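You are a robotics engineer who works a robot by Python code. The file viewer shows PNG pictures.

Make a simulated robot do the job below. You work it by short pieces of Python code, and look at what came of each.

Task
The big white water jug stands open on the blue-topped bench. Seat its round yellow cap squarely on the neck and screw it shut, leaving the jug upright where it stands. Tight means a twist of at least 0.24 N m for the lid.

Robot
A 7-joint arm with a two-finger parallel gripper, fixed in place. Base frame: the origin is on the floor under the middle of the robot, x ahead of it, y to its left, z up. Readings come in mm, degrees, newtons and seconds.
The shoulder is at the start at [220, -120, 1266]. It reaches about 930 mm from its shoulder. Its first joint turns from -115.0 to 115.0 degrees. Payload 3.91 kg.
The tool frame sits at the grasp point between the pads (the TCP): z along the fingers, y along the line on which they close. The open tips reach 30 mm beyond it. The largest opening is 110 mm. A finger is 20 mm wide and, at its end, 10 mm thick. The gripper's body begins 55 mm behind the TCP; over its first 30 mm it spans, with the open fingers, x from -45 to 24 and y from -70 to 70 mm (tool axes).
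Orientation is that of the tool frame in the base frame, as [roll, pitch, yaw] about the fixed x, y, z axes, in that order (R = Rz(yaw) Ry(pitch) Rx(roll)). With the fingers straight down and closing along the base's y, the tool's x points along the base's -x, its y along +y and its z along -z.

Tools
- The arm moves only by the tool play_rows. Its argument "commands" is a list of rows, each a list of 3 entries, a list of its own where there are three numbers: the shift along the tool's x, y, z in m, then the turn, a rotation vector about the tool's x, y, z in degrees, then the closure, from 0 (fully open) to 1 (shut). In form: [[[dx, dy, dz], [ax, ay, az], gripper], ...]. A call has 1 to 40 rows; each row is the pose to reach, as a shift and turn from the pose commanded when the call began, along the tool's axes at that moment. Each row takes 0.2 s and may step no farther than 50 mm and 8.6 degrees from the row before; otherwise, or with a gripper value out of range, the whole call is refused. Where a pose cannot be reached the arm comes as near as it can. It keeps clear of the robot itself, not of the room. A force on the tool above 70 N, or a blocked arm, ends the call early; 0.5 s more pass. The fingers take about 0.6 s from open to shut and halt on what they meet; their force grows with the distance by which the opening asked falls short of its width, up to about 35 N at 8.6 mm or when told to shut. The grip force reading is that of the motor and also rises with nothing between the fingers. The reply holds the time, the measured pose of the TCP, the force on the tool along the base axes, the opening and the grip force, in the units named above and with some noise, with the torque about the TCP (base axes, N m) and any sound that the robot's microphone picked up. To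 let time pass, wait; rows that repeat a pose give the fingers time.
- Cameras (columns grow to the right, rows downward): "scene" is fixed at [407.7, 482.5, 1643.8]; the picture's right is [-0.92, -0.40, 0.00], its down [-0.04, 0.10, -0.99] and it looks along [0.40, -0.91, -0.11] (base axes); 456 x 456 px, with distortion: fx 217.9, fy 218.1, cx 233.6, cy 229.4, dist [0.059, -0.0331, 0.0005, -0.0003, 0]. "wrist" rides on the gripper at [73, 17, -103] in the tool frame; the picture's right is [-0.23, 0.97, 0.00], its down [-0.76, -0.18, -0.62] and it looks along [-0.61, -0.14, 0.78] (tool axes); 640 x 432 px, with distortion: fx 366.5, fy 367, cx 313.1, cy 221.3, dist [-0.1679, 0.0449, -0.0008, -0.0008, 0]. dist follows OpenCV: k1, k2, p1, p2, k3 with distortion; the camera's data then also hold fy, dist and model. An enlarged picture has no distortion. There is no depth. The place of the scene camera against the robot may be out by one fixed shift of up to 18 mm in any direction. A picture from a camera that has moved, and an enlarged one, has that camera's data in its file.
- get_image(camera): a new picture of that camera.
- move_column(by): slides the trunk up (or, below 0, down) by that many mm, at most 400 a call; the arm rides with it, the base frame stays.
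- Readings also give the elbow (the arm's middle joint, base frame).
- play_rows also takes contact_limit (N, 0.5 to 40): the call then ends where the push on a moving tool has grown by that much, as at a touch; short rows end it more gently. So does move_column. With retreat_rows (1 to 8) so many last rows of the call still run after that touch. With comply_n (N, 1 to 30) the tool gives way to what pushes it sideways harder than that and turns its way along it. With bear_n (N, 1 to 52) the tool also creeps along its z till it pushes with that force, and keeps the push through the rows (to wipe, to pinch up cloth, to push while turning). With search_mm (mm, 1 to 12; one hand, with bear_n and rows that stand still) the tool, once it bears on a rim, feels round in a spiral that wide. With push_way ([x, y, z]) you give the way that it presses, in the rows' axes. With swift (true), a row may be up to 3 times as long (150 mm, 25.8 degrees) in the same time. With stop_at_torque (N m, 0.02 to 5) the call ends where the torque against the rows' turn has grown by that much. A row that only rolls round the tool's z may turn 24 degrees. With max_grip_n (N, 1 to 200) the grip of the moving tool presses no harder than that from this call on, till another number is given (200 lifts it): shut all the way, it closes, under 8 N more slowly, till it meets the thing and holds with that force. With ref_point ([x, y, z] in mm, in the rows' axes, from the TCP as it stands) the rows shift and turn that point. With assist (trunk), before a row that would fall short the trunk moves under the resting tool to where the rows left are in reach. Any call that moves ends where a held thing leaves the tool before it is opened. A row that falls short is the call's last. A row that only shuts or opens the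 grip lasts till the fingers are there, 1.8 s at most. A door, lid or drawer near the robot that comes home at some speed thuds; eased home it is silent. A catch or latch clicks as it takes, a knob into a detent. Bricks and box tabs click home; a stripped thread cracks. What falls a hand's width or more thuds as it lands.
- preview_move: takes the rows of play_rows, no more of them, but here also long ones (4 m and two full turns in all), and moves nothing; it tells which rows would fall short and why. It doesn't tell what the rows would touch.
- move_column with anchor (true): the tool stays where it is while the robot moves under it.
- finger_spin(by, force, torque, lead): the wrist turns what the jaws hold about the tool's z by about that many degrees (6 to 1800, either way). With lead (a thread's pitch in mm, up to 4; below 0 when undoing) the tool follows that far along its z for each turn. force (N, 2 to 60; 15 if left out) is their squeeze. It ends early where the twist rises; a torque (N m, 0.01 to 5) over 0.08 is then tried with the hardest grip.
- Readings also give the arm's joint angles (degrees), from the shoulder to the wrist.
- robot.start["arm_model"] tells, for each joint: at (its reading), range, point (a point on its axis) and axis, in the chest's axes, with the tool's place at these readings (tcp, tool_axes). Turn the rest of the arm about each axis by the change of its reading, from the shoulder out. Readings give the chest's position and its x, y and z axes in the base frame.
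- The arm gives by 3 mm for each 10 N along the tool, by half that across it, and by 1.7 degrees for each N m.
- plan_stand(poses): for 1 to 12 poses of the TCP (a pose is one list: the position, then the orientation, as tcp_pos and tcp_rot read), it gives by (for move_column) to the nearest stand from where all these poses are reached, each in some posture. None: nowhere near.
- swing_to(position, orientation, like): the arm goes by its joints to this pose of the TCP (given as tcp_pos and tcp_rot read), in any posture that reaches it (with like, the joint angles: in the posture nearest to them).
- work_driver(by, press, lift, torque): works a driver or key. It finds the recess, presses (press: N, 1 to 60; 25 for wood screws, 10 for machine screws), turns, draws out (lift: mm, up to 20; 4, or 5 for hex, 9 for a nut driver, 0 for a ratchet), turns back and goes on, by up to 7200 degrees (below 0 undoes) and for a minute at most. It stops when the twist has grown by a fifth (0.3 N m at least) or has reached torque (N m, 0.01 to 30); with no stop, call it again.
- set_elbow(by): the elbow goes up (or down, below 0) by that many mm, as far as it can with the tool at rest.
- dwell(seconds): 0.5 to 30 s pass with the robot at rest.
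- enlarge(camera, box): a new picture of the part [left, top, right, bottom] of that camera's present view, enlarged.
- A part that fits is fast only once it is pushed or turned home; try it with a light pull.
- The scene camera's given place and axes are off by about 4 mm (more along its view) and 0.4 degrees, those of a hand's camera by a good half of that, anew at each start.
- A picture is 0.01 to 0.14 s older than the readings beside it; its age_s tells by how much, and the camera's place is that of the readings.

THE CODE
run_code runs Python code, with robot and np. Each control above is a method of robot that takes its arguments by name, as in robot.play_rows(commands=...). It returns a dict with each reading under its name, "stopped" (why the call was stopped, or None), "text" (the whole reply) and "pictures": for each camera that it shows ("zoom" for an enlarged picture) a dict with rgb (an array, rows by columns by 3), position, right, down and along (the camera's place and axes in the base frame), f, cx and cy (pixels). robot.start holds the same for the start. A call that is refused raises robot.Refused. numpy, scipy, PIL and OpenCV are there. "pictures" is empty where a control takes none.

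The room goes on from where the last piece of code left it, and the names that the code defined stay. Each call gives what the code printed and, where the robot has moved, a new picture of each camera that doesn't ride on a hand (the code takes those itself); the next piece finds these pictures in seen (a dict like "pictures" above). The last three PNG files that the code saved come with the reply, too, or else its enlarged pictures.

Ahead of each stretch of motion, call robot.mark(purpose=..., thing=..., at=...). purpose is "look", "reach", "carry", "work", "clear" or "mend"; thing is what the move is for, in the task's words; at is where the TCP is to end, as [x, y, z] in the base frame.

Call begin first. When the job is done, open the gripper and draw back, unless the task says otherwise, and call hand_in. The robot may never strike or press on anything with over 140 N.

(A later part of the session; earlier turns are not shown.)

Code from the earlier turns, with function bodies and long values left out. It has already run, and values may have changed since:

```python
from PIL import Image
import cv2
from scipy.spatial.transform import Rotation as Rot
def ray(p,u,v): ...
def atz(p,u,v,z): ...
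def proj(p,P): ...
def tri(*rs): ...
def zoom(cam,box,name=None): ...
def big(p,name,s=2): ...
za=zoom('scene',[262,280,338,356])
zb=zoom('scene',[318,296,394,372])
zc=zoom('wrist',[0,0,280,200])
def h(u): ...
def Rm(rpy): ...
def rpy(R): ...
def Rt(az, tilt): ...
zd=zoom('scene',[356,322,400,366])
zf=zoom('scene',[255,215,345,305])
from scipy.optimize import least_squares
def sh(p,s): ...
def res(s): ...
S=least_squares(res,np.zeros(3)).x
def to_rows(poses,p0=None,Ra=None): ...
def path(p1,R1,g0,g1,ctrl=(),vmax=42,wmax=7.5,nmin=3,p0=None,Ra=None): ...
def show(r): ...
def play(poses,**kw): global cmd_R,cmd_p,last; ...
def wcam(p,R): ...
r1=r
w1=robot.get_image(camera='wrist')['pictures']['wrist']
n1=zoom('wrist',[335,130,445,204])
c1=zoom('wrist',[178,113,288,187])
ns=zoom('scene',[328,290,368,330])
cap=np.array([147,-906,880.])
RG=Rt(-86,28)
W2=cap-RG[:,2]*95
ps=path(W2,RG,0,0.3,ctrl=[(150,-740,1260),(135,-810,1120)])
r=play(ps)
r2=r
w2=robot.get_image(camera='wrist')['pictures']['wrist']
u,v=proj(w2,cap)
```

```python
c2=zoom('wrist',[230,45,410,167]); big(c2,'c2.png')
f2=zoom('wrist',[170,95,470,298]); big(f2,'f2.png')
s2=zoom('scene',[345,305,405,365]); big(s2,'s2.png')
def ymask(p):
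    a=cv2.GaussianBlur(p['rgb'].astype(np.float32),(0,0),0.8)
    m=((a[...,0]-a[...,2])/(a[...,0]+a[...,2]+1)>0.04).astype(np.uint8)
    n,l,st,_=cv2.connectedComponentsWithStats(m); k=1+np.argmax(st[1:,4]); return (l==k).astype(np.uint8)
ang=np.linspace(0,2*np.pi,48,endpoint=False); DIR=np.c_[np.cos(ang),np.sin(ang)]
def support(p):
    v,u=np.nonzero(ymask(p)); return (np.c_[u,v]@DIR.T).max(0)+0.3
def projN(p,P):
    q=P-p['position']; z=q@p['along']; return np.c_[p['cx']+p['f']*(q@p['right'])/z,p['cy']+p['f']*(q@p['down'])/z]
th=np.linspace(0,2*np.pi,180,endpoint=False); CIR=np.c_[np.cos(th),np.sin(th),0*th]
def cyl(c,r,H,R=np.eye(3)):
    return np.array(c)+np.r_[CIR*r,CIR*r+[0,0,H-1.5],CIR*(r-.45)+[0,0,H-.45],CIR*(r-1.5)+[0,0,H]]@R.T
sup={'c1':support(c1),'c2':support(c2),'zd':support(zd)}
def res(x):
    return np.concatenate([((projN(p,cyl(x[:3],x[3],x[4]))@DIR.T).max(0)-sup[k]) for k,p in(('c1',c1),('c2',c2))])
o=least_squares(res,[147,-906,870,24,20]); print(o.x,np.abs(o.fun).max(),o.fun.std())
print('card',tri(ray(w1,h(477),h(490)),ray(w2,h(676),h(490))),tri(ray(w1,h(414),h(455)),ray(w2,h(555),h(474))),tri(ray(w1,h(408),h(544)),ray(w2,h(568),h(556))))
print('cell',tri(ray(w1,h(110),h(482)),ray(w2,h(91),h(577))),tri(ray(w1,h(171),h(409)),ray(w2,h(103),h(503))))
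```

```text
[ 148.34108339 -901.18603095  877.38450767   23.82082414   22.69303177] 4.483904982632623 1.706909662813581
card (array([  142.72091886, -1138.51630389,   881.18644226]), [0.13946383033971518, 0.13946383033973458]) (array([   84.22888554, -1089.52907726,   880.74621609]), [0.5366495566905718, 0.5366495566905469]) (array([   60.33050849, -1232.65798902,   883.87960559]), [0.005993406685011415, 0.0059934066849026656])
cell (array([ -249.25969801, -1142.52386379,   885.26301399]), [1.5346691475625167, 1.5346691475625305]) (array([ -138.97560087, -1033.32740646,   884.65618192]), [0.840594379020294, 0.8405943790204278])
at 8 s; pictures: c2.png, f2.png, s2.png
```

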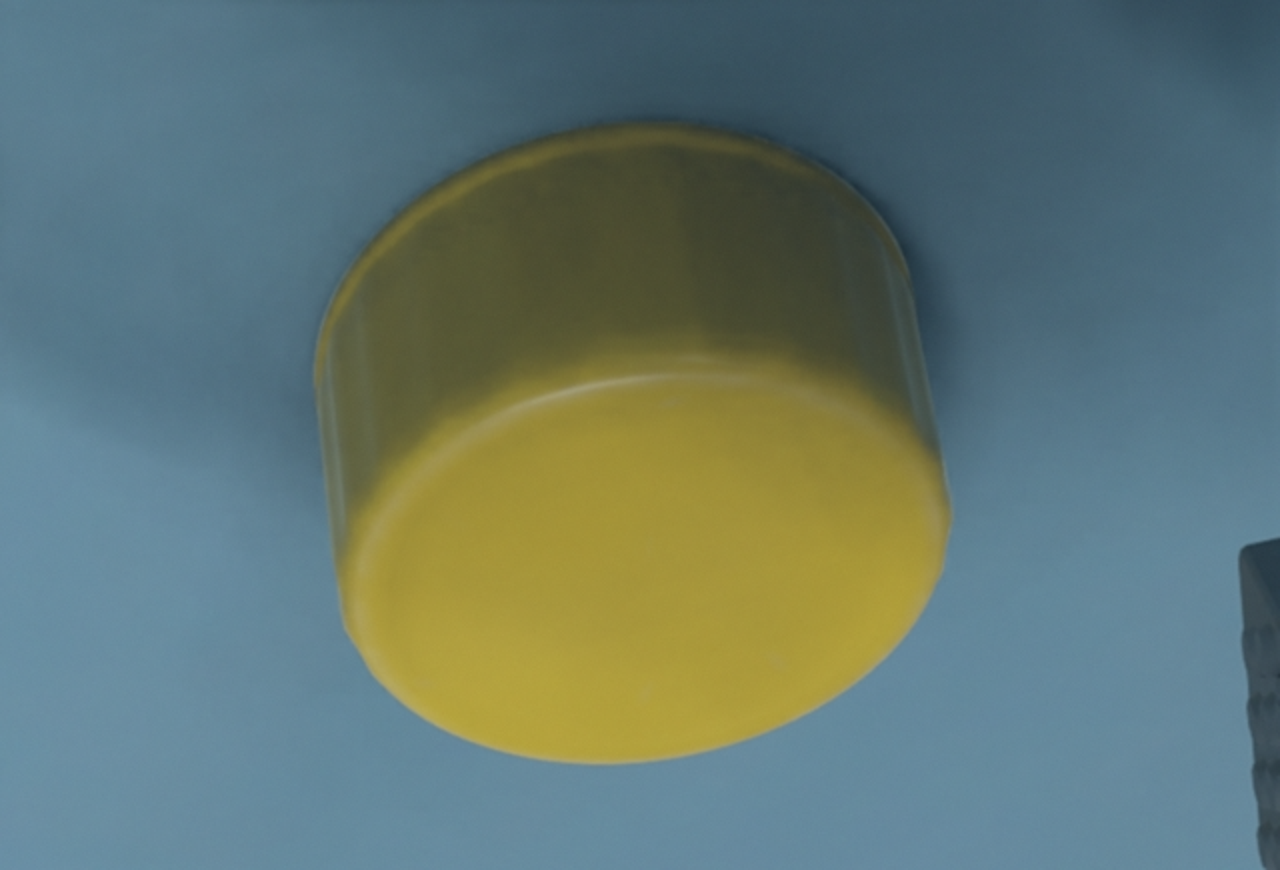

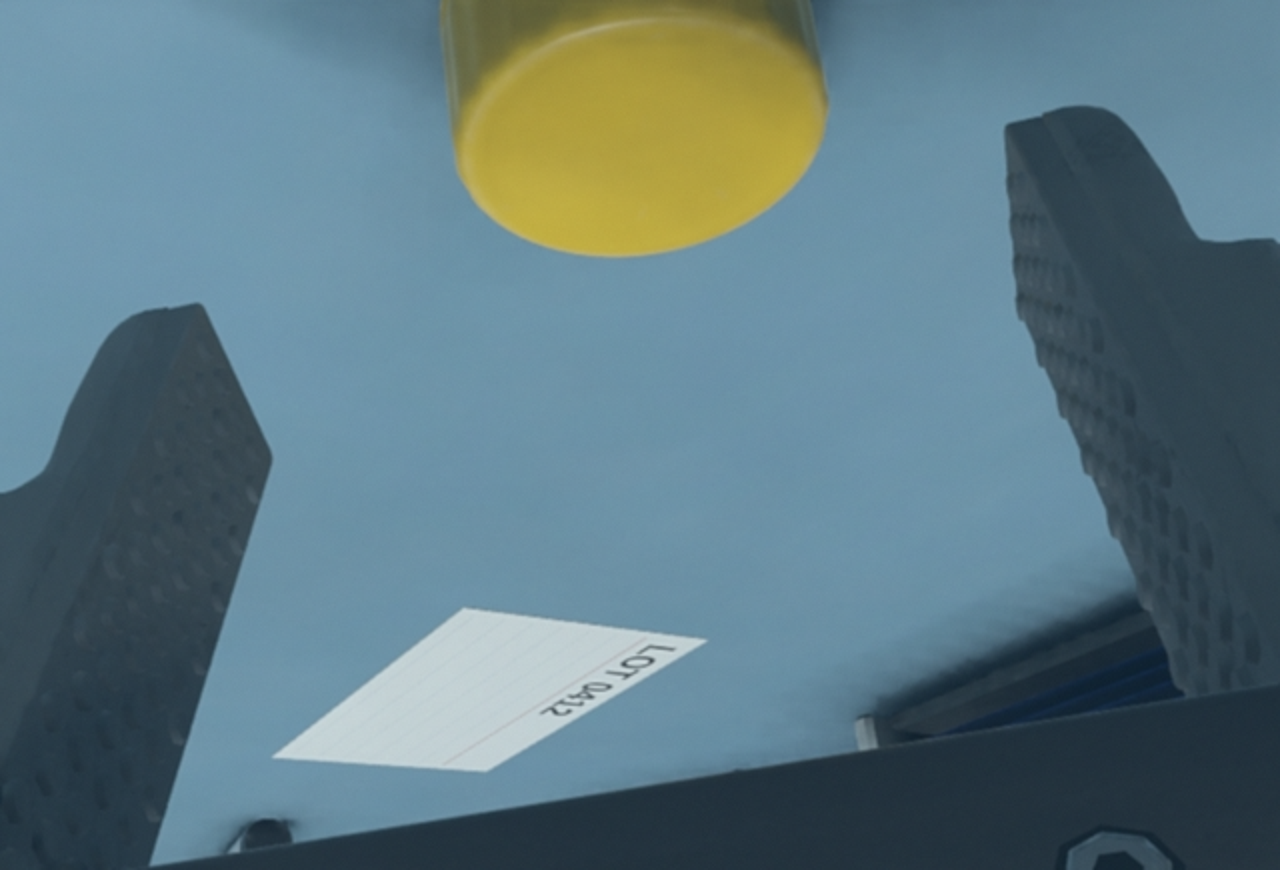

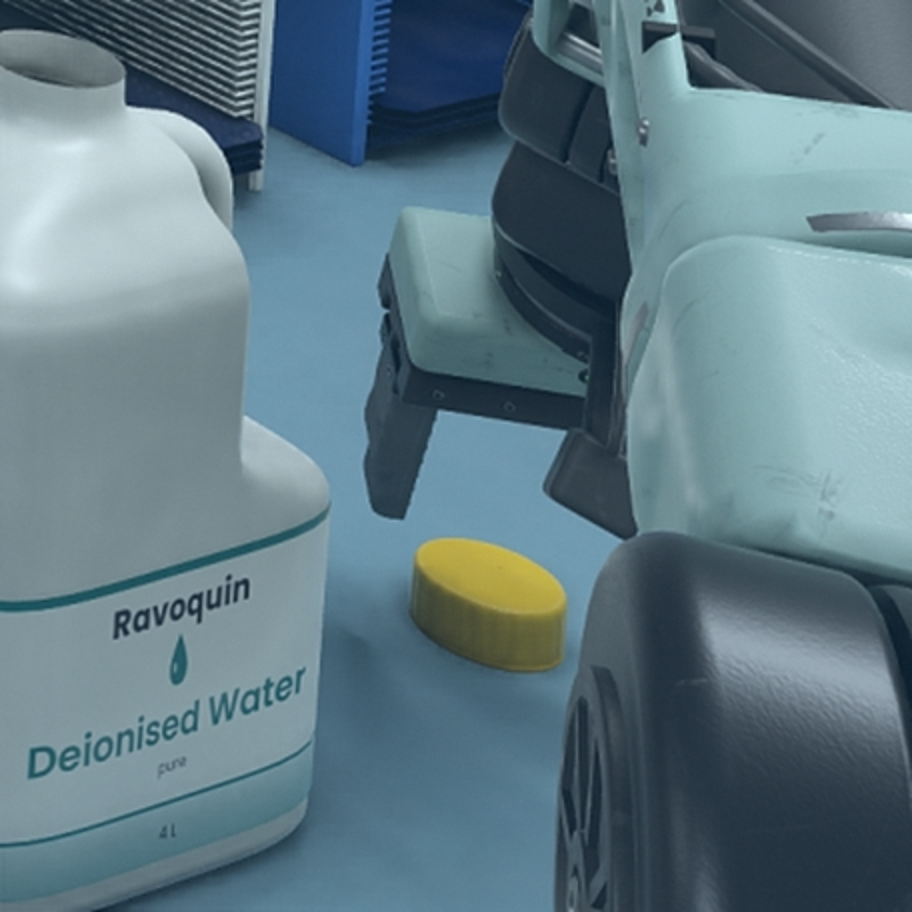

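```python
def pose(r): return np.array(r['tcp_pos'],float),Rm(r['tcp_rot'])
POS=[pose(robot.start),pose(r1),pose(r2)]
def adj(p,k,X):
    q=dict(p)
    if k=='s':
        dR=Rot.from_rotvec(X['s'][3:],degrees=True).as_matrix(); dt=X['s'][:3]
    else:
        R=POS[k][1]; e=X['v'][k] if X.get('v') is not None else np.zeros(6)
        dR=Rot.from_rotvec(R@X['w'][3:]+e[3:],degrees=True).as_matrix(); dt=R@X['w'][:3]+e[:3]
    q['position']=p['position']+dt
    for a in('right','down','along'): q[a]=dR@p[a]
    return q
H2=lambda uv:np.array([h(uv[0]),h(uv[1])])
PTS={'tc':[(za,'s',(287,790),2),(zc,0,(645,462),2),(w1,1,(1122,86),1)],
 's1':[(za,'s',(417,470),1),(zc,0,(250,495),1),(w1,1,(1148,241),.7)],
 's2':[(za,'s',(420,336),1),(zc,0,(103,578),1),(w1,1,(1212,308),.7)],
 'k1':[(zd,'s',(323,76),1.5),(w1,1,(477,490),.6),(f2,2,(709,640),1)],
 'k2':[(zd,'s',(576,200),1.5),(w1,1,(414,455),.6),(f2,2,(464,607),1)],
 'k3':[(zb,'s',(785,302),1),(w1,1,(408,544),.6),(f2,2,(488,772),1)],
 'e1':[(w1,1,(110,482),1),(w2,2,(91,577),1)]}
ONT=['tc','k1','k2','k3','e1']
TOOL=[(f2,2,2,(10,-38.6,30),(203,304),2),(f2,2,2,(-10,-38.6,30),(273,458),2),(f2,2,2,(10,38.6,30),(1005,125),2),
 (w1,1,1,(10,-54.85,30),(357,344),1.2),(w1,1,1,(-10,-54.85,30),(395,414),1.2),(w1,1,1,(10,54.85,30),(903,226),1.2),
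 (zf,'s',0,(0,65,30),(269,821),2),(zf,'s',0,(0,-55,30),(329,712),1.5),(ns,'s',1,(10,54.85,30),(640,164),2.5),(s2,'s',2,(10,38.6,30),(404,520),1.5)]
for p,k,j,t,uv,s in TOOL: print(k,t,(proj(p,POS[j][0]+POS[j][1]@t)-H2(uv)).round(1))
RIM=[(n1,1,[(675,232),(600,241),(548,256),(470,291),(410,337),(360,400),(330,460),(320,520),(334,590),(368,640),(440,688),(510,706),(580,711),(660,701),(750,669),(830,616),(890,543),(921,475),(926,425),(912,360),(890,317),(835,270),(770,245)],1.5),
 (ns,'s',[(349,400),(370,380),(410,374),(460,380),(510,395),(550,420),(561,440),(545,456),(500,462),(450,457),(400,443),(362,420)],2.5)]
CAPS=[(c1,1,sup['c1']),(c2,2,sup['c2']),(zd,'s',sup['zd'])]
def unpack(x):
    n=len(POS); X={'s':x[:6],'w':x[6:12],'cap':x[12:17],'neck':x[17:21],'v':x[21:21+6*n].reshape(n,6)}
    X['P']=dict(zip(PTS,x[21+6*n:].reshape(-1,3))); return X
def resBA(x):
    X=unpack(x); r=[X['s'][:3]/10,X['s'][3:]/.3,X['w'][:3]/1.6,X['w'][3:]/.2,(X['v'][:,:3]/.5).ravel(),(X['v'][:,3:]/.07).ravel()]
    for n,ob in PTS.items():
        for p,k,uv,s in ob: r.append((proj(adj(p,k,X),X['P'][n])-H2(uv))/s)
    r.append([(X['P'][n][2]-X['cap'][2])/1 for n in ONT])
    X0=dict(X,v=None)
    for p,k,j,t,uv,s in TOOL: r.append((proj(adj(p,k,X0),POS[j][0]+POS[j][1]@t)-H2(uv))/s)
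    c=X['cap']
    for p,k,su in CAPS: r.append(((projN(adj(p,k,X),cyl(c[:3],c[3],c[4]))@DIR.T).max(0)-su)/3)
    for p,k,pts,s in RIM:
        q=adj(p,k,X); N=X['neck']; sc=q['f']/np.linalg.norm(N[:3]-q['position'])
        r.append([(np.linalg.norm(atz(q,*H2(uv),N[2])-N[:3])-N[3])*sc*.75/s for uv in pts])
    return np.concatenate(r)
def runBA():
    P0=[tri(*[ray(p,*H2(uv)) for p,k,uv,s in ob])[0] for ob in PTS.values()]
    x0=np.r_[S,np.zeros(9),148,-901,877,24,22,312,-735,1133,21,np.zeros(6*len(POS)),np.ravel(P0)]
    o=least_squares(resBA,x0,diff_step=None,x_scale='jac'); X=unpack(o.x)
    sd=np.sqrt(np.diag(np.linalg.inv(o.jac.T@o.jac)))
    for k in('s','w','cap','neck','v'): print(k,X[k].round(2),'+-',unpack(sd)[k].round(2) if k!='v' else '')
    print('cost',o.cost,len(o.fun),np.abs(o.fun).max()); return X
X=runBA()
```

```text
2 (10, -38.6, 30) [11.7 -8.8]
2 (-10, -38.6, 30) [11.7 -5.9]
2 (10, 38.6, 30) [-0.5 -1.5]
1 (10, -54.85, 30) [ 5.9 -4.6]
1 (-10, -54.85, 30) [ 5.2 -2.9]
1 (10, 54.85, 30) [-6.8 -1.1]
s (0, 65, 30) [ -2.  -10.9]
s (0, -55, 30) [-2.2 -9.8]
s (10, 54.85, 30) [ -7.6 -20.9]
s (10, 38.6, 30) [ -5.1 -19.5]
s [ 0.97 -6.88  0.93 -0.23  0.21  0.18] +- [2.44 3.38 2.16 0.1  0.11 0.13]
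w [-1.86  0.89  4.92  0.09  0.06  0.2 ] +- [0.35 0.32 0.48 0.08 0.1  0.1 ]
cap [ 148.93 -899.65  878.39   23.29   21.65] +- [0.49 0.97 0.95 0.15 0.38]
neck [ 312.   -736.09 1134.16   20.97] +- [0.45 0.83 0.75 0.1 ]
v [[ 0.05 -0.1   0.11 -0.03 -0.    0.01]
 [-0.31 -0.12  0.37 -0.03 -0.   -0.02]
 [ 0.07  0.2  -0.19  0.04 -0.01 -0.02]] +- 
cost 33.89914551004135 274 3.6096831564666827
at 8 s; pictures: none, as the robot has not moved
```

```python
TOOL0=list(TOOL)
for L in (24,26,28):
    TOOL=[(p,k,j,(t[0],t[1],L),uv,s) for p,k,j,t,uv,s in TOOL0]; print('L',L); X=runBA()
TOOL=[]; print('none'); X=runBA()
```

```text
L 24
s [ 1.18 -6.55  8.59 -0.13  0.17  0.14] +- [2.44 3.38 2.16 0.1  0.11 0.13]
w [-2.35  0.73 -0.49  0.04  0.13  0.26] +- [0.34 0.32 0.48 0.08 0.1  0.1 ]
cap [ 148.65 -897.74  883.42   23.3    21.63] +- [0.49 0.97 0.95 0.15 0.38]
neck [ 311.57 -735.08 1139.43   20.93] +- [0.45 0.83 0.75 0.1 ]
v [[ 0.1  -0.04  0.07 -0.01 -0.01  0.01]
 [-0.33  0.07  0.26  0.01 -0.   -0.04]
 [ 0.05 -0.06 -0.    0.03 -0.01 -0.02]] +- 
cost 27.52867362352188 274 3.008244934387392
L 26
s [ 1.11 -6.66  6.04 -0.16  0.19  0.16] +- [2.44 3.38 2.16 0.1  0.11 0.13]
w [-2.19  0.78  1.31  0.06  0.1   0.24] +- [0.34 0.32 0.48 0.08 0.1  0.1 ]
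cap [ 148.74 -898.38  881.74   23.3    21.64] +- [0.49 0.97 0.95 0.15 0.38]
neck [ 311.72 -735.42 1137.67   20.95] +- [0.45 0.83 0.75 0.1 ]
v [[ 0.08 -0.06  0.09 -0.02 -0.01  0.01]
 [-0.32  0.    0.3  -0.   -0.   -0.03]
 [ 0.06  0.03 -0.07  0.03 -0.01 -0.02]] +- 
cost 27.821889177188787 274 3.2077050207786804
L 28
s [ 1.04 -6.77  3.48 -0.2   0.2   0.17] +- [2.44 3.38 2.16 0.1  0.11 0.13]
w [-2.02  0.84  3.12  0.07  0.08  0.22] +- [0.35 0.32 0.48 0.08 0.1  0.1 ]
cap [ 148.83 -899.02  880.07   23.3    21.65] +- [0.49 0.97 0.95 0.15 0.38]
neck [ 311.86 -735.75 1135.92   20.96] +- [0.45 0.83 0.75 0.1 ]
v [[ 0.07 -0.08  0.1  -0.02 -0.01  0.01]
 [-0.31 -0.06  0.33 -0.02 -0.   -0.03]
 [ 0.06  0.11 -0.13  0.04 -0.01 -0.02]] +- 
cost 29.946140976622388 274 3.4081761135904762
none
s [ 0.91 -7.6   2.64 -0.25  0.2   0.14] +- [3.63 4.08 3.8  0.14 0.14 0.15]
w [-1.17 -0.11  0.35 -0.04  0.1   0.23] +- [1.02 1.29 1.47 0.1  0.1  0.14]
cap [ 148.35 -897.1   882.37   23.28   21.61] +- [1.38 1.43 1.73 0.15 0.38]
neck [ 311.3  -735.45 1136.89   21.07] +- [1.36 1.49 1.74 0.13]
v [[ 0.12  0.1  -0.07  0.02 -0.01  0.02]
 [-0.4  -0.03  0.01  0.    0.02 -0.02]
 [ 0.28 -0.06  0.05  0.02 -0.02 -0.02]] +- 
cost 12.297719657771779 254 1.1321622511016993
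at 8 s; pictures: none, as the robot has not moved
```

```python
TOOL=[(p,k,j,(t[0],t[1],26),uv,s*1.5) for p,k,j,t,uv,s in TOOL0]; X=runBA()
G=np.array([148.7,-898.2,0])-RG@[3.5,0,26]; G[2]=914.3
print(G)
ps=path(G,RG,0.3,0.42,vmax=20)
robot.mark(purpose='reach',thing='round yellow cap',at=[float(x) for x in G])
r=play(ps); r3=r
w3=robot.get_image(camera='wrist')['pictures']['wrist']; big(w3,'w3.png')
c3=zoom('wrist',[190,70,450,246]); big(c3,'c3.png')
s3=zoom('scene',[350,315,400,365]); big(s3,'s3.png')
```

```text
s [ 1.12 -7.4   5.12 -0.18  0.21  0.17] +- [2.75 3.67 2.52 0.11 0.11 0.13]
w [-2.01  0.72  0.95  0.03  0.11  0.22] +- [0.43 0.38 0.63 0.08 0.1  0.11]
cap [ 148.89 -898.01  882.05   23.29   21.63] +- [0.55 1.06 1.05 0.15 0.38]
neck [ 311.84 -735.45 1137.48   20.98] +- [0.51 0.93 0.9  0.1 ]
v [[ 0.09 -0.02  0.05 -0.01 -0.01  0.01]
 [-0.35 -0.01  0.2  -0.    0.01 -0.03]
 [ 0.16  0.02 -0.04  0.03 -0.02 -0.02]] +- 
cost 20.28027412480454 274 2.3228861655494866
[ 148.06410389 -889.10626192  914.3       ]
time_s: 9.4
tcp_pos: [146.6, -888.8, 916.3]
tcp_rot: [-180.0, 27.7, 94.2]
wrist_force: [-0.5, 0.3, -0.2]
moment: [0.03, 0.01, -0.01]
width: 65.3
grip_force: 0.1
joint angles: [94.0, 83.5, -8.0, 43.9, 25.6, 27.0, -27.3]
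elbow: [188.1, -504.0, 1273.0]
joints allow a turn about the tool's z of: [210.0, -180.0]
trunk travel left (down, up): [-841.0, 149.0]
chest position: [219.3, -1.2, 1265.4]
chest axes: [[1.0, 0.0, -0.0003], [0.0, 1.0, 0.0016], [0.0003, -0.0016, 1.0]]
at 9 s; pictures: scene, w3.png, c3.png, s3.png
```

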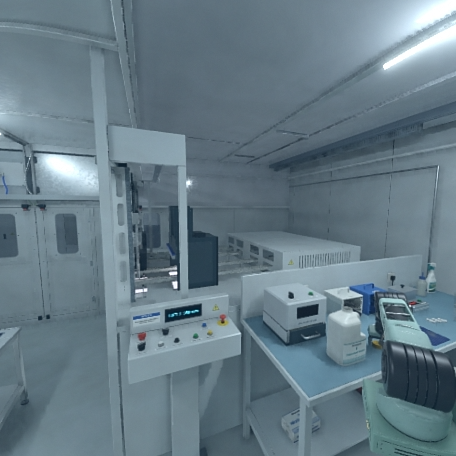

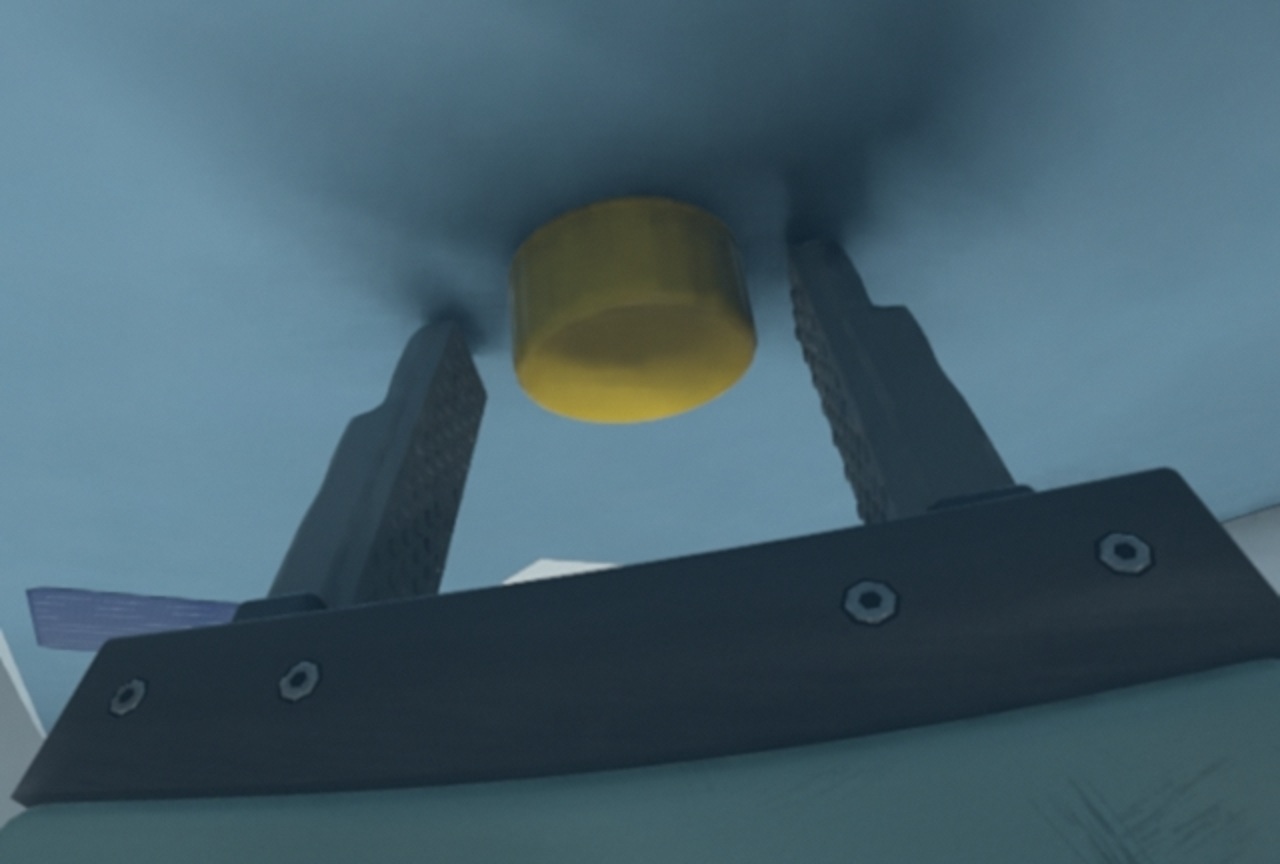

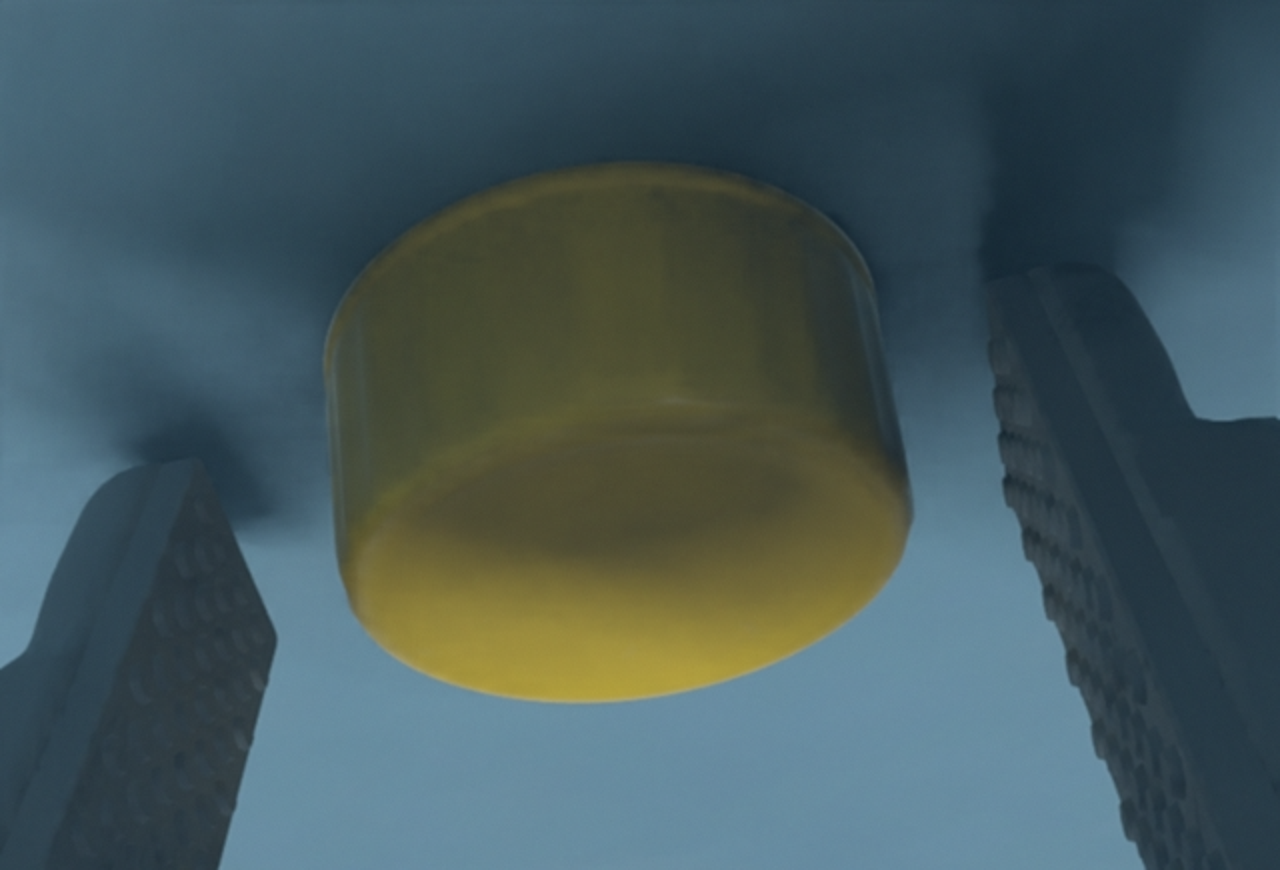

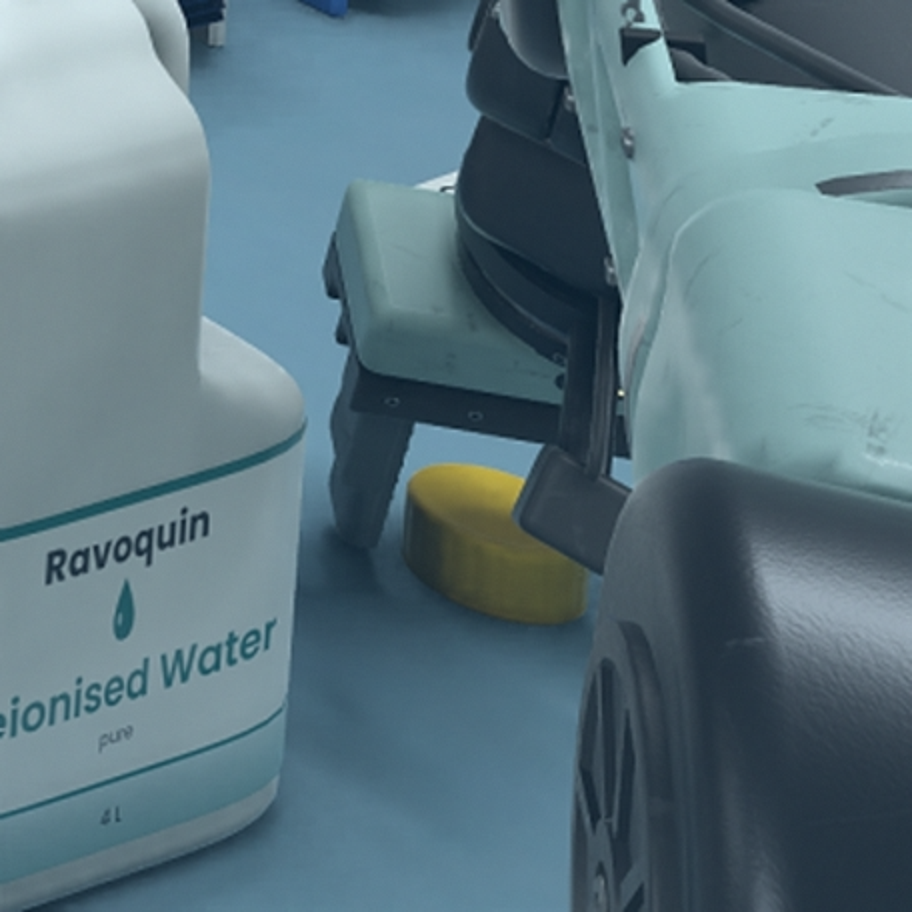

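```python
G2=G+[1.2,0,-2]
robot.mark(purpose='reach',thing='round yellow cap',at=[float(x) for x in G2])
r=play([(G2,RG,0.48),(G2,RG,1.0)],max_grip_n=28); r4=r
c4=zoom('wrist',[190,70,450,246]); big(c4,'c4.png')
s4=zoom('scene',[350,315,400,365]); big(s4,'s4.png')
```

```text
time_s: 10.4
tcp_pos: [149.0, -888.1, 912.8]
tcp_rot: [179.7, 28.0, 94.0]
wrist_force: [-0.3, 0.1, -1.1]
moment: [0.03, 0.01, 0.02]
width: 46.6
grip_force: 18.0
joint angles: [94.0, 83.5, -7.5, 44.5, 25.8, 26.1, -27.8]
elbow: [188.1, -504.0, 1273.0]
joints allow a turn about the tool's z of: [210.0, -180.0]
trunk travel left (down, up): [-841.0, 149.0]
chest position: [219.3, -1.2, 1265.4]
chest axes: [[1.0, 0.0, -0.0003], [0.0, 1.0, 0.0016], [0.0003, -0.0016, 1.0]]
at 10 s; pictures: scene, c4.png, s4.png
```

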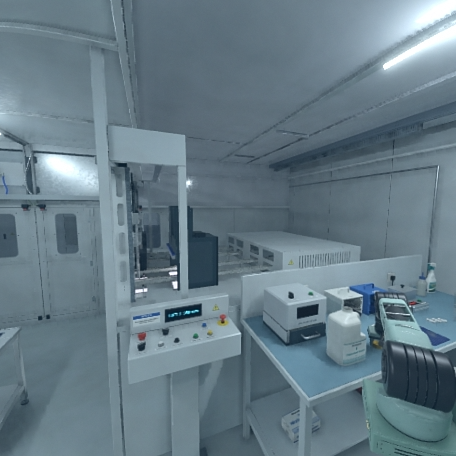

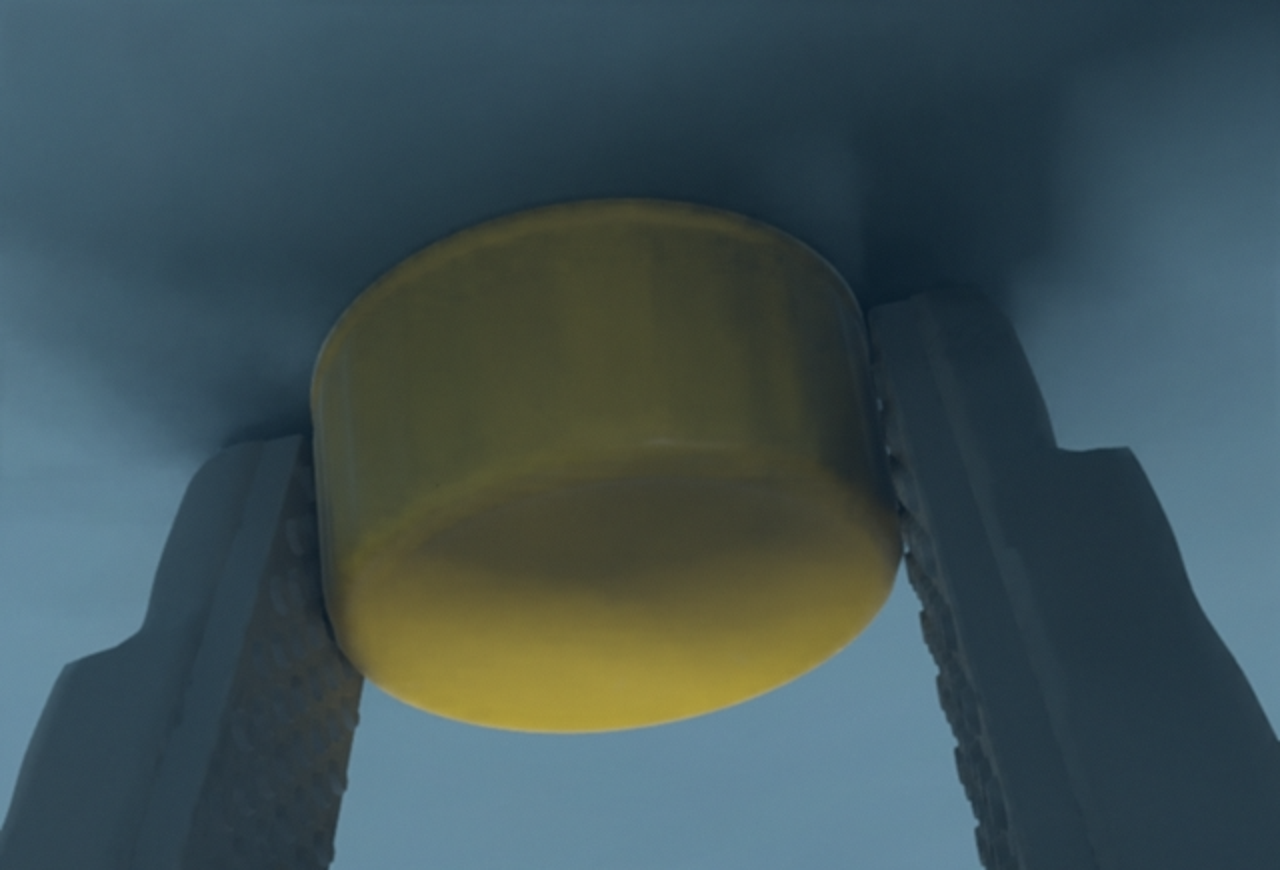

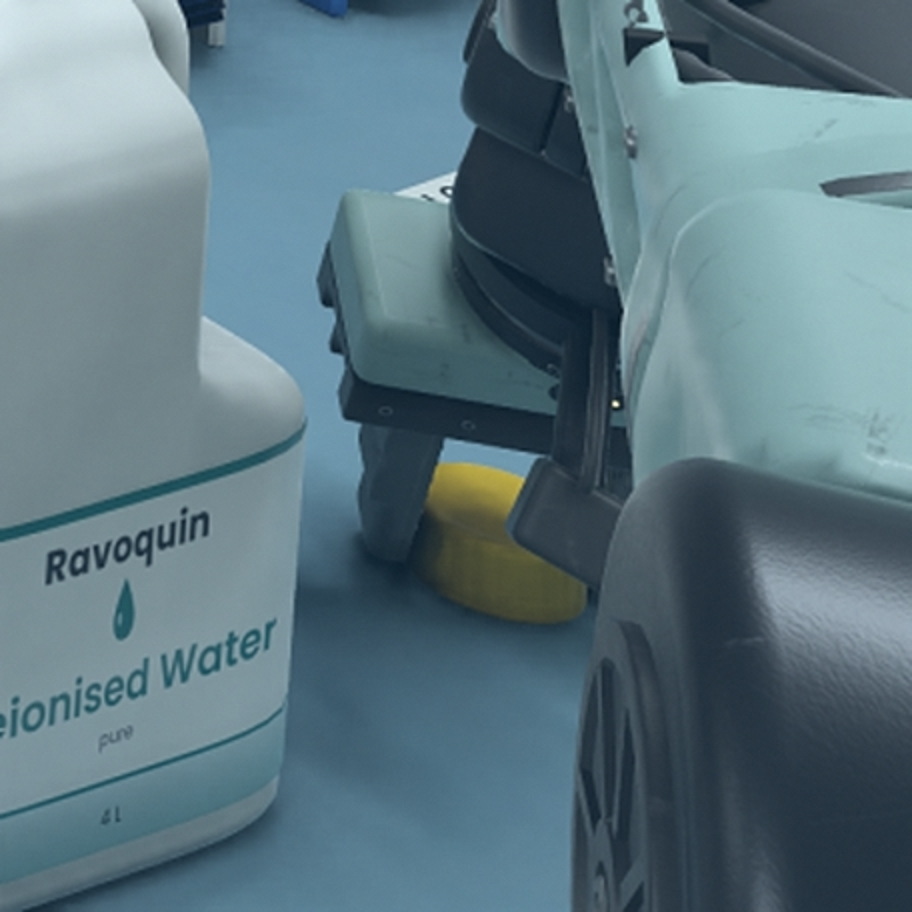

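```python
POS+= [pose(r3)]
CAPS.append((c3,3,support(c3)))
X=runBA()
p4,R4=pose(r4)
def wadj(p,R):
    q=dict(p); dR=Rot.from_rotvec(R@X['w'][3:],degrees=True).as_matrix(); q['position']=p['position']+R@X['w'][:3]
    for a in('right','down','along'): q[a]=dR@p[a]
    return q
rc,Hc=X['cap'][3:]
su4=support(c4)
o=least_squares(lambda x:(projN(wadj(c4,R4),cyl(x,rc,Hc))@DIR.T).max(0)-su4,X['cap'][:3],loss='soft_l1'); print(o.x,o.fun.std())
capT=R4.T@(X['cap'][:3]-p4); print('cap base in tool',capT,R4.T@(o.x-p4))
N=X['neck'][:3]
A=N+[0,0,35]-RG@capT
ps=path(A,RG,1,1,ctrl=[(140,-875,1130),(150,-790,1270)])
for p,R,g in ps: print(p.round(),'cap',(p+R@capT).round(),'cam',(p+R@[80,17,-110]).round())
print(robot.preview_move(commands=to_rows(ps))['text'])
```

```text
s [-1.09 -5.11  5.48 -0.2   0.15  0.28] +- [2.65 3.59 2.46 0.11 0.11 0.13]
w [-1.94  0.4   0.91 -0.04  0.09  0.14] +- [0.42 0.36 0.63 0.08 0.09 0.1 ]
cap [ 149.52 -899.22  880.71   23.16   22.35] +- [0.44 0.92 0.85 0.13 0.3 ]
neck [ 312.27 -735.87 1137.18   21.03] +- [0.49 0.91 0.87 0.1 ]
v [[ 0.17 -0.06  0.1  -0.02 -0.02  0.02]
 [-0.29 -0.08  0.17 -0.03  0.01 -0.01]
 [ 0.67 -0.49 -0.32  0.04 -0.05  0.  ]
 [-0.76  0.6   0.29  0.01  0.01 -0.03]] +- 
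cost 47.737437207932906 328 4.509374296688084
[ 148.14228253 -900.24069625  881.61091611] 3.9450528336942345
cap base in tool [ 5.23371451 -0.42974442 33.55598357] [ 4.00172977 -1.87631033 33.18669548]
[ 149. -889.  917.] cap [ 149. -900.  885.] cam [ 157. -766.  977.]
[ 148. -888.  932.] cap [ 149. -899.  900.] cam [ 157. -764.  991.]
[ 148. -885.  955.] cap [ 148. -896.  923.] cam [ 156. -762. 1015.]
[ 147. -881.  985.] cap [ 147. -893.  953.] cam [ 155. -758. 1045.]
[ 147. -875. 1021.] cap [ 147. -886.  989.] cam [ 155. -752. 1080.]
[ 148. -867. 1059.] cap [ 148. -878. 1027.] cam [ 156. -743. 1119.]
[ 151. -855. 1097.] cap [ 151. -867. 1065.] cam [ 160. -732. 1157.]
[ 157. -842. 1133.] cap [ 157. -853. 1101.] cam [ 165. -719. 1193.]
[ 166. -826. 1165.] cap [ 167. -837. 1132.] cam [ 175. -703. 1224.]
[ 180. -809. 1189.] cap [ 180. -820. 1157.] cam [ 188. -686. 1249.]
[ 197. -792. 1207.] cap [ 197. -803. 1175.] cam [ 205. -669. 1266.]
[ 217. -776. 1217.] cap [ 217. -787. 1185.] cam [ 225. -653. 1277.]
[ 239. -761. 1221.] cap [ 239. -772. 1188.] cam [ 247. -638. 1280.]
[ 261. -748. 1219.] cap [ 261. -759. 1187.] cam [ 270. -625. 1279.]
[ 281. -738. 1215.] cap [ 282. -749. 1183.] cam [ 290. -615. 1274.]
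[ 298. -731. 1210.] cap [ 298. -742. 1178.] cam [ 306. -608. 1269.]
[ 308. -726. 1206.] cap [ 309. -737. 1174.] cam [ 317. -603. 1265.]
[ 312. -725. 1204.] cap [ 312. -736. 1172.] cam [ 320. -602. 1264.]
every row is in reach
at 10 s; pictures: scene
```

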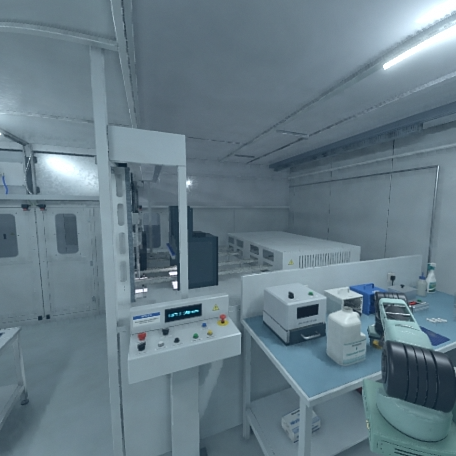

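```python
robot.mark(purpose='carry',thing='round yellow cap',at=[float(x) for x in A])
r=play(ps); r5=r
c5=zoom('wrist',[190,70,450,246]); big(c5,'c5.png')
n5=zoom('wrist',[190,0,450,176]); big(n5,'n5.png')
s5=zoom('scene',[325,280,375,330]); big(s5,'s5.png')
```

```text
time_s: 14.4
tcp_pos: [311.7, -722.7, 1205.8]
tcp_rot: [179.7, 28.0, 94.1]
wrist_force: [-0.5, 0.1, 0.4]
moment: [0.01, -0.01, 0.01]
width: 46.4
grip_force: 27.0
joint angles: [67.5, 31.8, -17.8, 99.0, 17.9, 23.1, -9.4]
elbow: [298.0, -339.7, 1571.7]
joints allow a turn about the tool's z of: [220.0, -220.0]
trunk travel left (down, up): [-841.0, 149.0]
chest position: [219.6, -0.8, 1265.3]
chest axes: [[1.0, 0.0, -0.0006], [0.0, 1.0, 0.0012], [0.0006, -0.0012, 1.0]]
at 14 s; pictures: scene, c5.png, n5.png, s5.png
```

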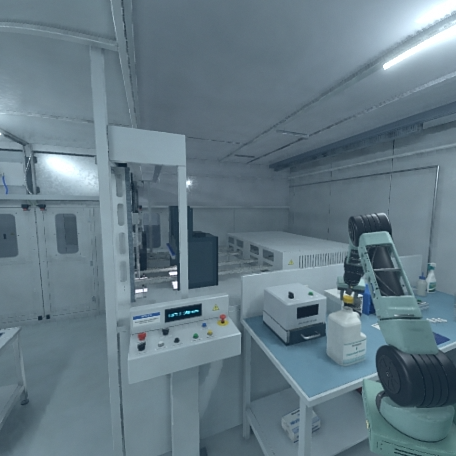

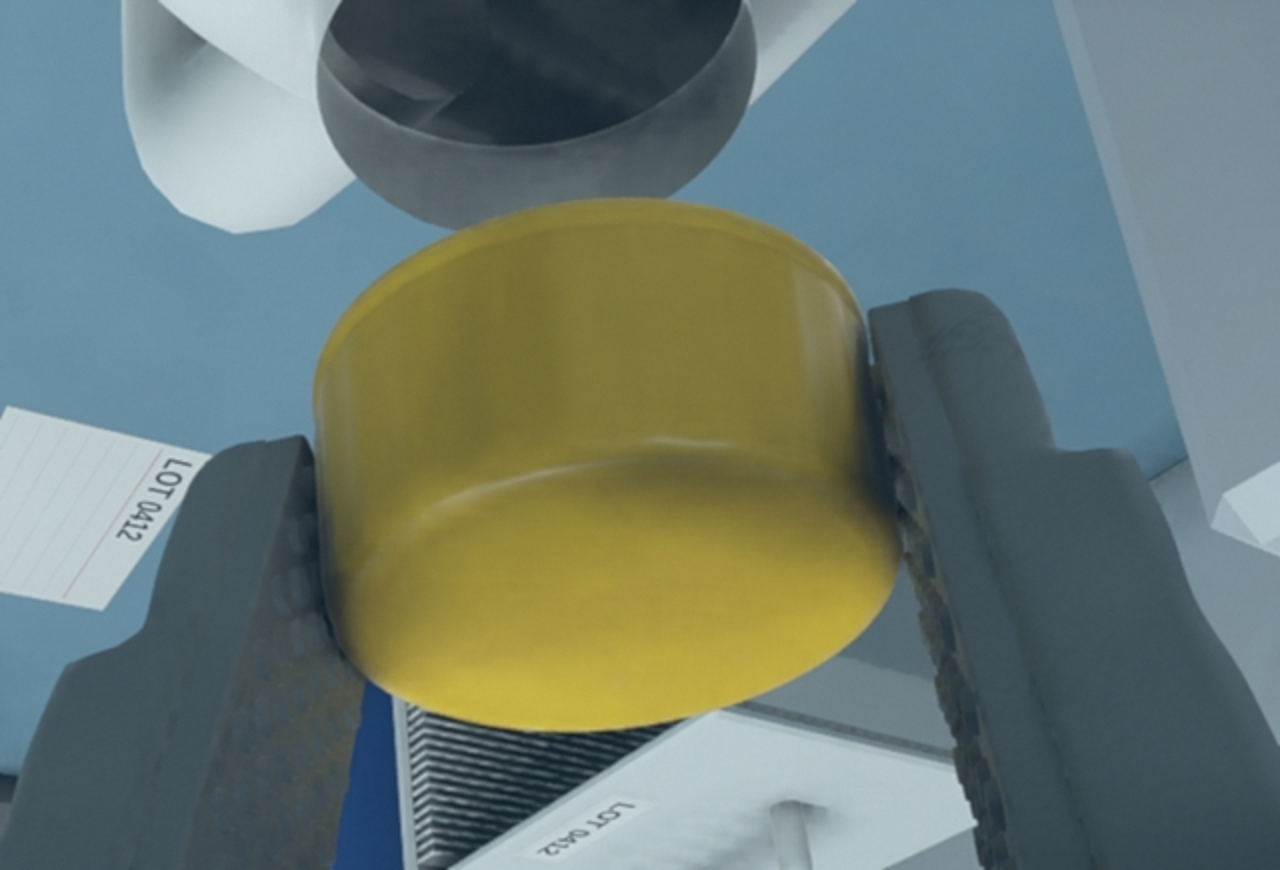

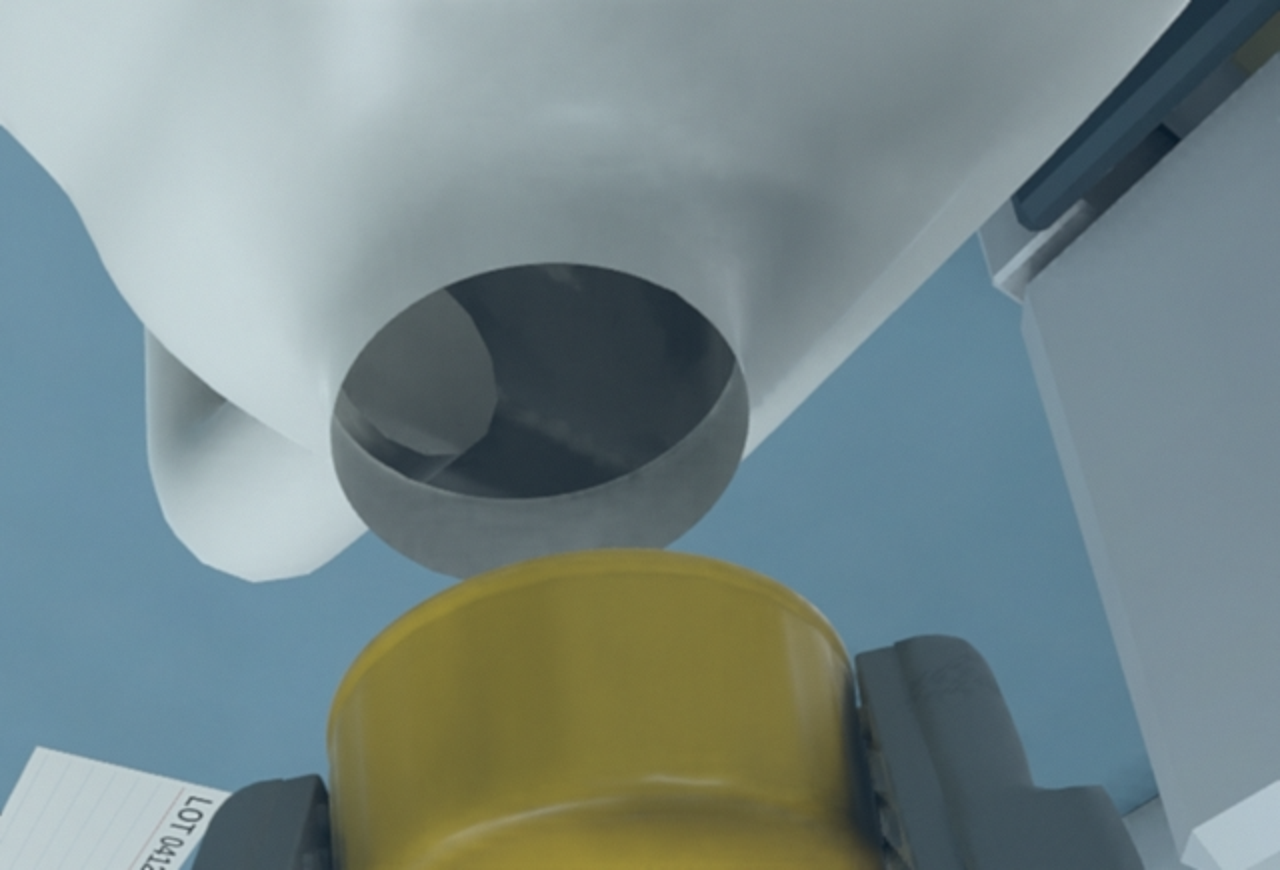

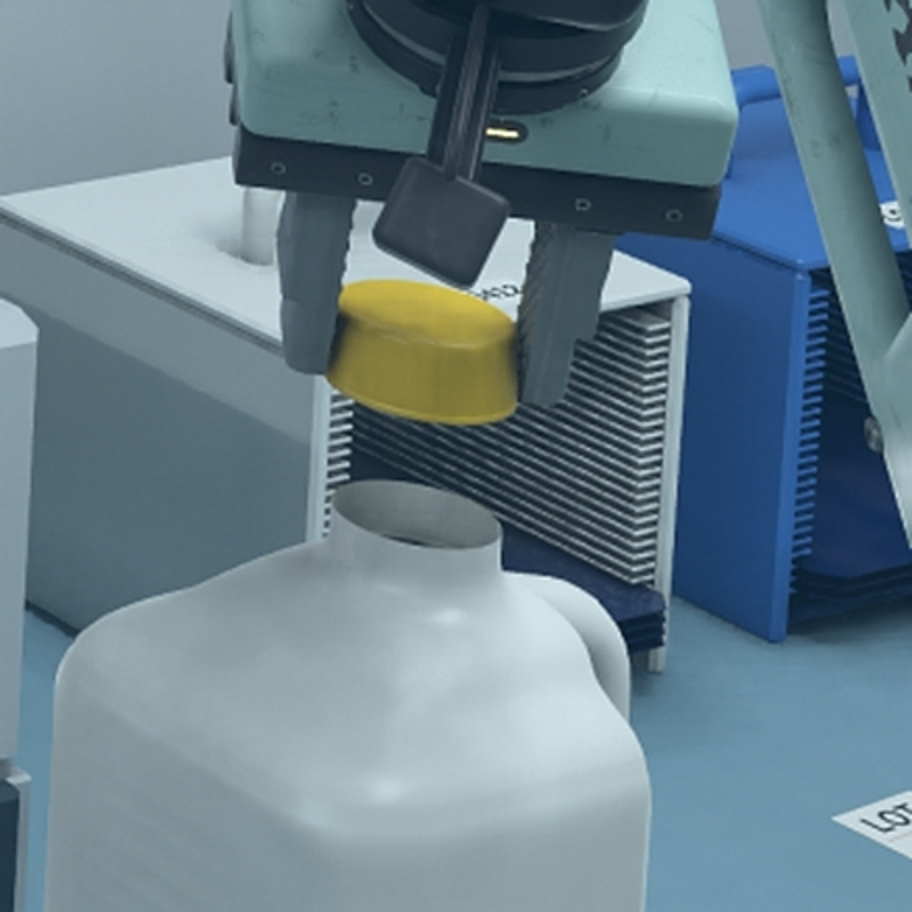

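```python
from scipy.ndimage import map_coordinates, gaussian_filter
from scipy.spatial import ConvexHull
def edges(p,uv,n=70,w=5,thr=2.0):
    Hh=uv[ConvexHull(uv).vertices]; Hh=np.r_[Hh,Hh[:1]]
    d=np.r_[0,np.cumsum(np.linalg.norm(np.diff(Hh,axis=0),axis=1))]
    im=gaussian_filter(p['rgb'].astype(float),(0.7,0.7,0)); out=[]
    f=lambda s:np.array([np.interp(s%d[-1],d,Hh[:,0]),np.interp(s%d[-1],d,Hh[:,1])])
    for s in np.linspace(0,d[-1],n,endpoint=False):
        c=f(s); t=f(s+2)-f(s-2); t/=np.linalg.norm(t); nn=np.array([t[1],-t[0]])
        k=np.arange(-w,w+.01,.2); pr=0
        for o in(-1,0,1):
            Q=c+o*t+k[:,None]*nn; pr=pr+np.stack([map_coordinates(im[...,j],[Q[:,1],Q[:,0]],order=3,prefilter=False) for j in range(3)],1)/3
        g=np.linalg.norm(np.gradient(pr,.2,axis=0),axis=1); i=g.argmax()
        if 1<i<len(k)-2 and g[i]>thr: out.append(c+k[i]*nn)
    return np.array(out)
def hd(uv,E):
    eq=ConvexHull(uv).equations; return (E@eq[:,:2].T+eq[:,2]).max(1)
def draw(p,name,uvs=(),Es=()):
    im=cv2.resize(p['rgb'],None,fx=2,fy=2,interpolation=cv2.INTER_CUBIC)
    for uv in uvs: cv2.polylines(im,[np.round((uv[ConvexHull(uv).vertices]*2+.5)*8).astype(np.int32)],True,(255,0,0),1,cv2.LINE_AA,3)
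    for E in Es:
        for e in E: cv2.circle(im,tuple(np.round(e*2+.5).astype(int).tolist()),2,(0,255,0),-1)
    Image.fromarray(im).save(name)
def fitedges(q,model,x0,w=(10,4,3)):
    x=np.array(x0,float)
    for ww in w:
        E=edges(q,projN(q,model(x)),w=ww)
        o=least_squares(lambda y:np.r_[hd(projN(q,model(y)),E),(y-x0)*.05],x,loss='cauchy',f_scale=.7); x=o.x
    ok=np.abs(o.fun[:len(E)])<1.2
    return x,E[ok]
POS=POS[:4]+[pose(r5)]; p5,R5=POS[4]
mcap=lambda x:cyl(x[:3],23.4,x[3]); mrim=lambda x:np.array(x[:3])+CIR*21.0
held=p5+R5@capT
EO={}
for nm,p,k,m,x0 in [('c1',c1,1,mcap,np.r_[X['cap'][:3],22]),('c2',c2,2,mcap,np.r_[X['cap'][:3],22]),('c3',c3,3,mcap,np.r_[X['cap'][:3],22]),('zd',zd,'s',mcap,np.r_[X['cap'][:3],22]),
  ('c5',c5,4,mcap,np.r_[held,22]),('s5',s5,'s',mcap,np.r_[held,22]),('n1',n1,1,mrim,N),('n5',n5,4,mrim,N),('ns',ns,'s',mrim,N)]:
    q=adj(p,k,X); x,E=fitedges(q,m,x0,w=(3,3,2) if nm=='ns' else (8,4,3)); EO[nm]=(p,k,E); print(nm,x.round(2),len(E),hd(projN(q,m(x)),E).std().round(2))
    if nm in('c5','n5','s5'): draw(p,nm+'e.png',[projN(q,m(x))],[E])
```

```text
c1 [ 150.4  -896.75  884.67   21.1 ] 60 0.48
c2 [ 149.47 -899.82  880.14   22.21] 57 0.43
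c3 [ 150.06 -897.63  881.87   21.71] 54 0.57
zd [ 149.47 -901.11  879.22   22.22] 69 0.31
Traceback (most recent call last):
  File "code18", line 38, in <module>
    q=adj(p,k,X); x,E=fitedges(q,m,x0,w=(3,3,2) if nm=='ns' else (8,4,3)); EO[nm]=(p,k,E); print(nm,x.round(2),len(E),hd(projN(q,m(x)),E).std().round(2))
  File "code12", line 9, in adj
    R=POS[k][1]; e=X['v'][k] if X.get('v') is not None else np.zeros(6)
                   ~~~~~~^^^
IndexError: index 4 is out of bounds for axis 0 with size 4
at 14 s; pictures: none, as the robot has not moved
```

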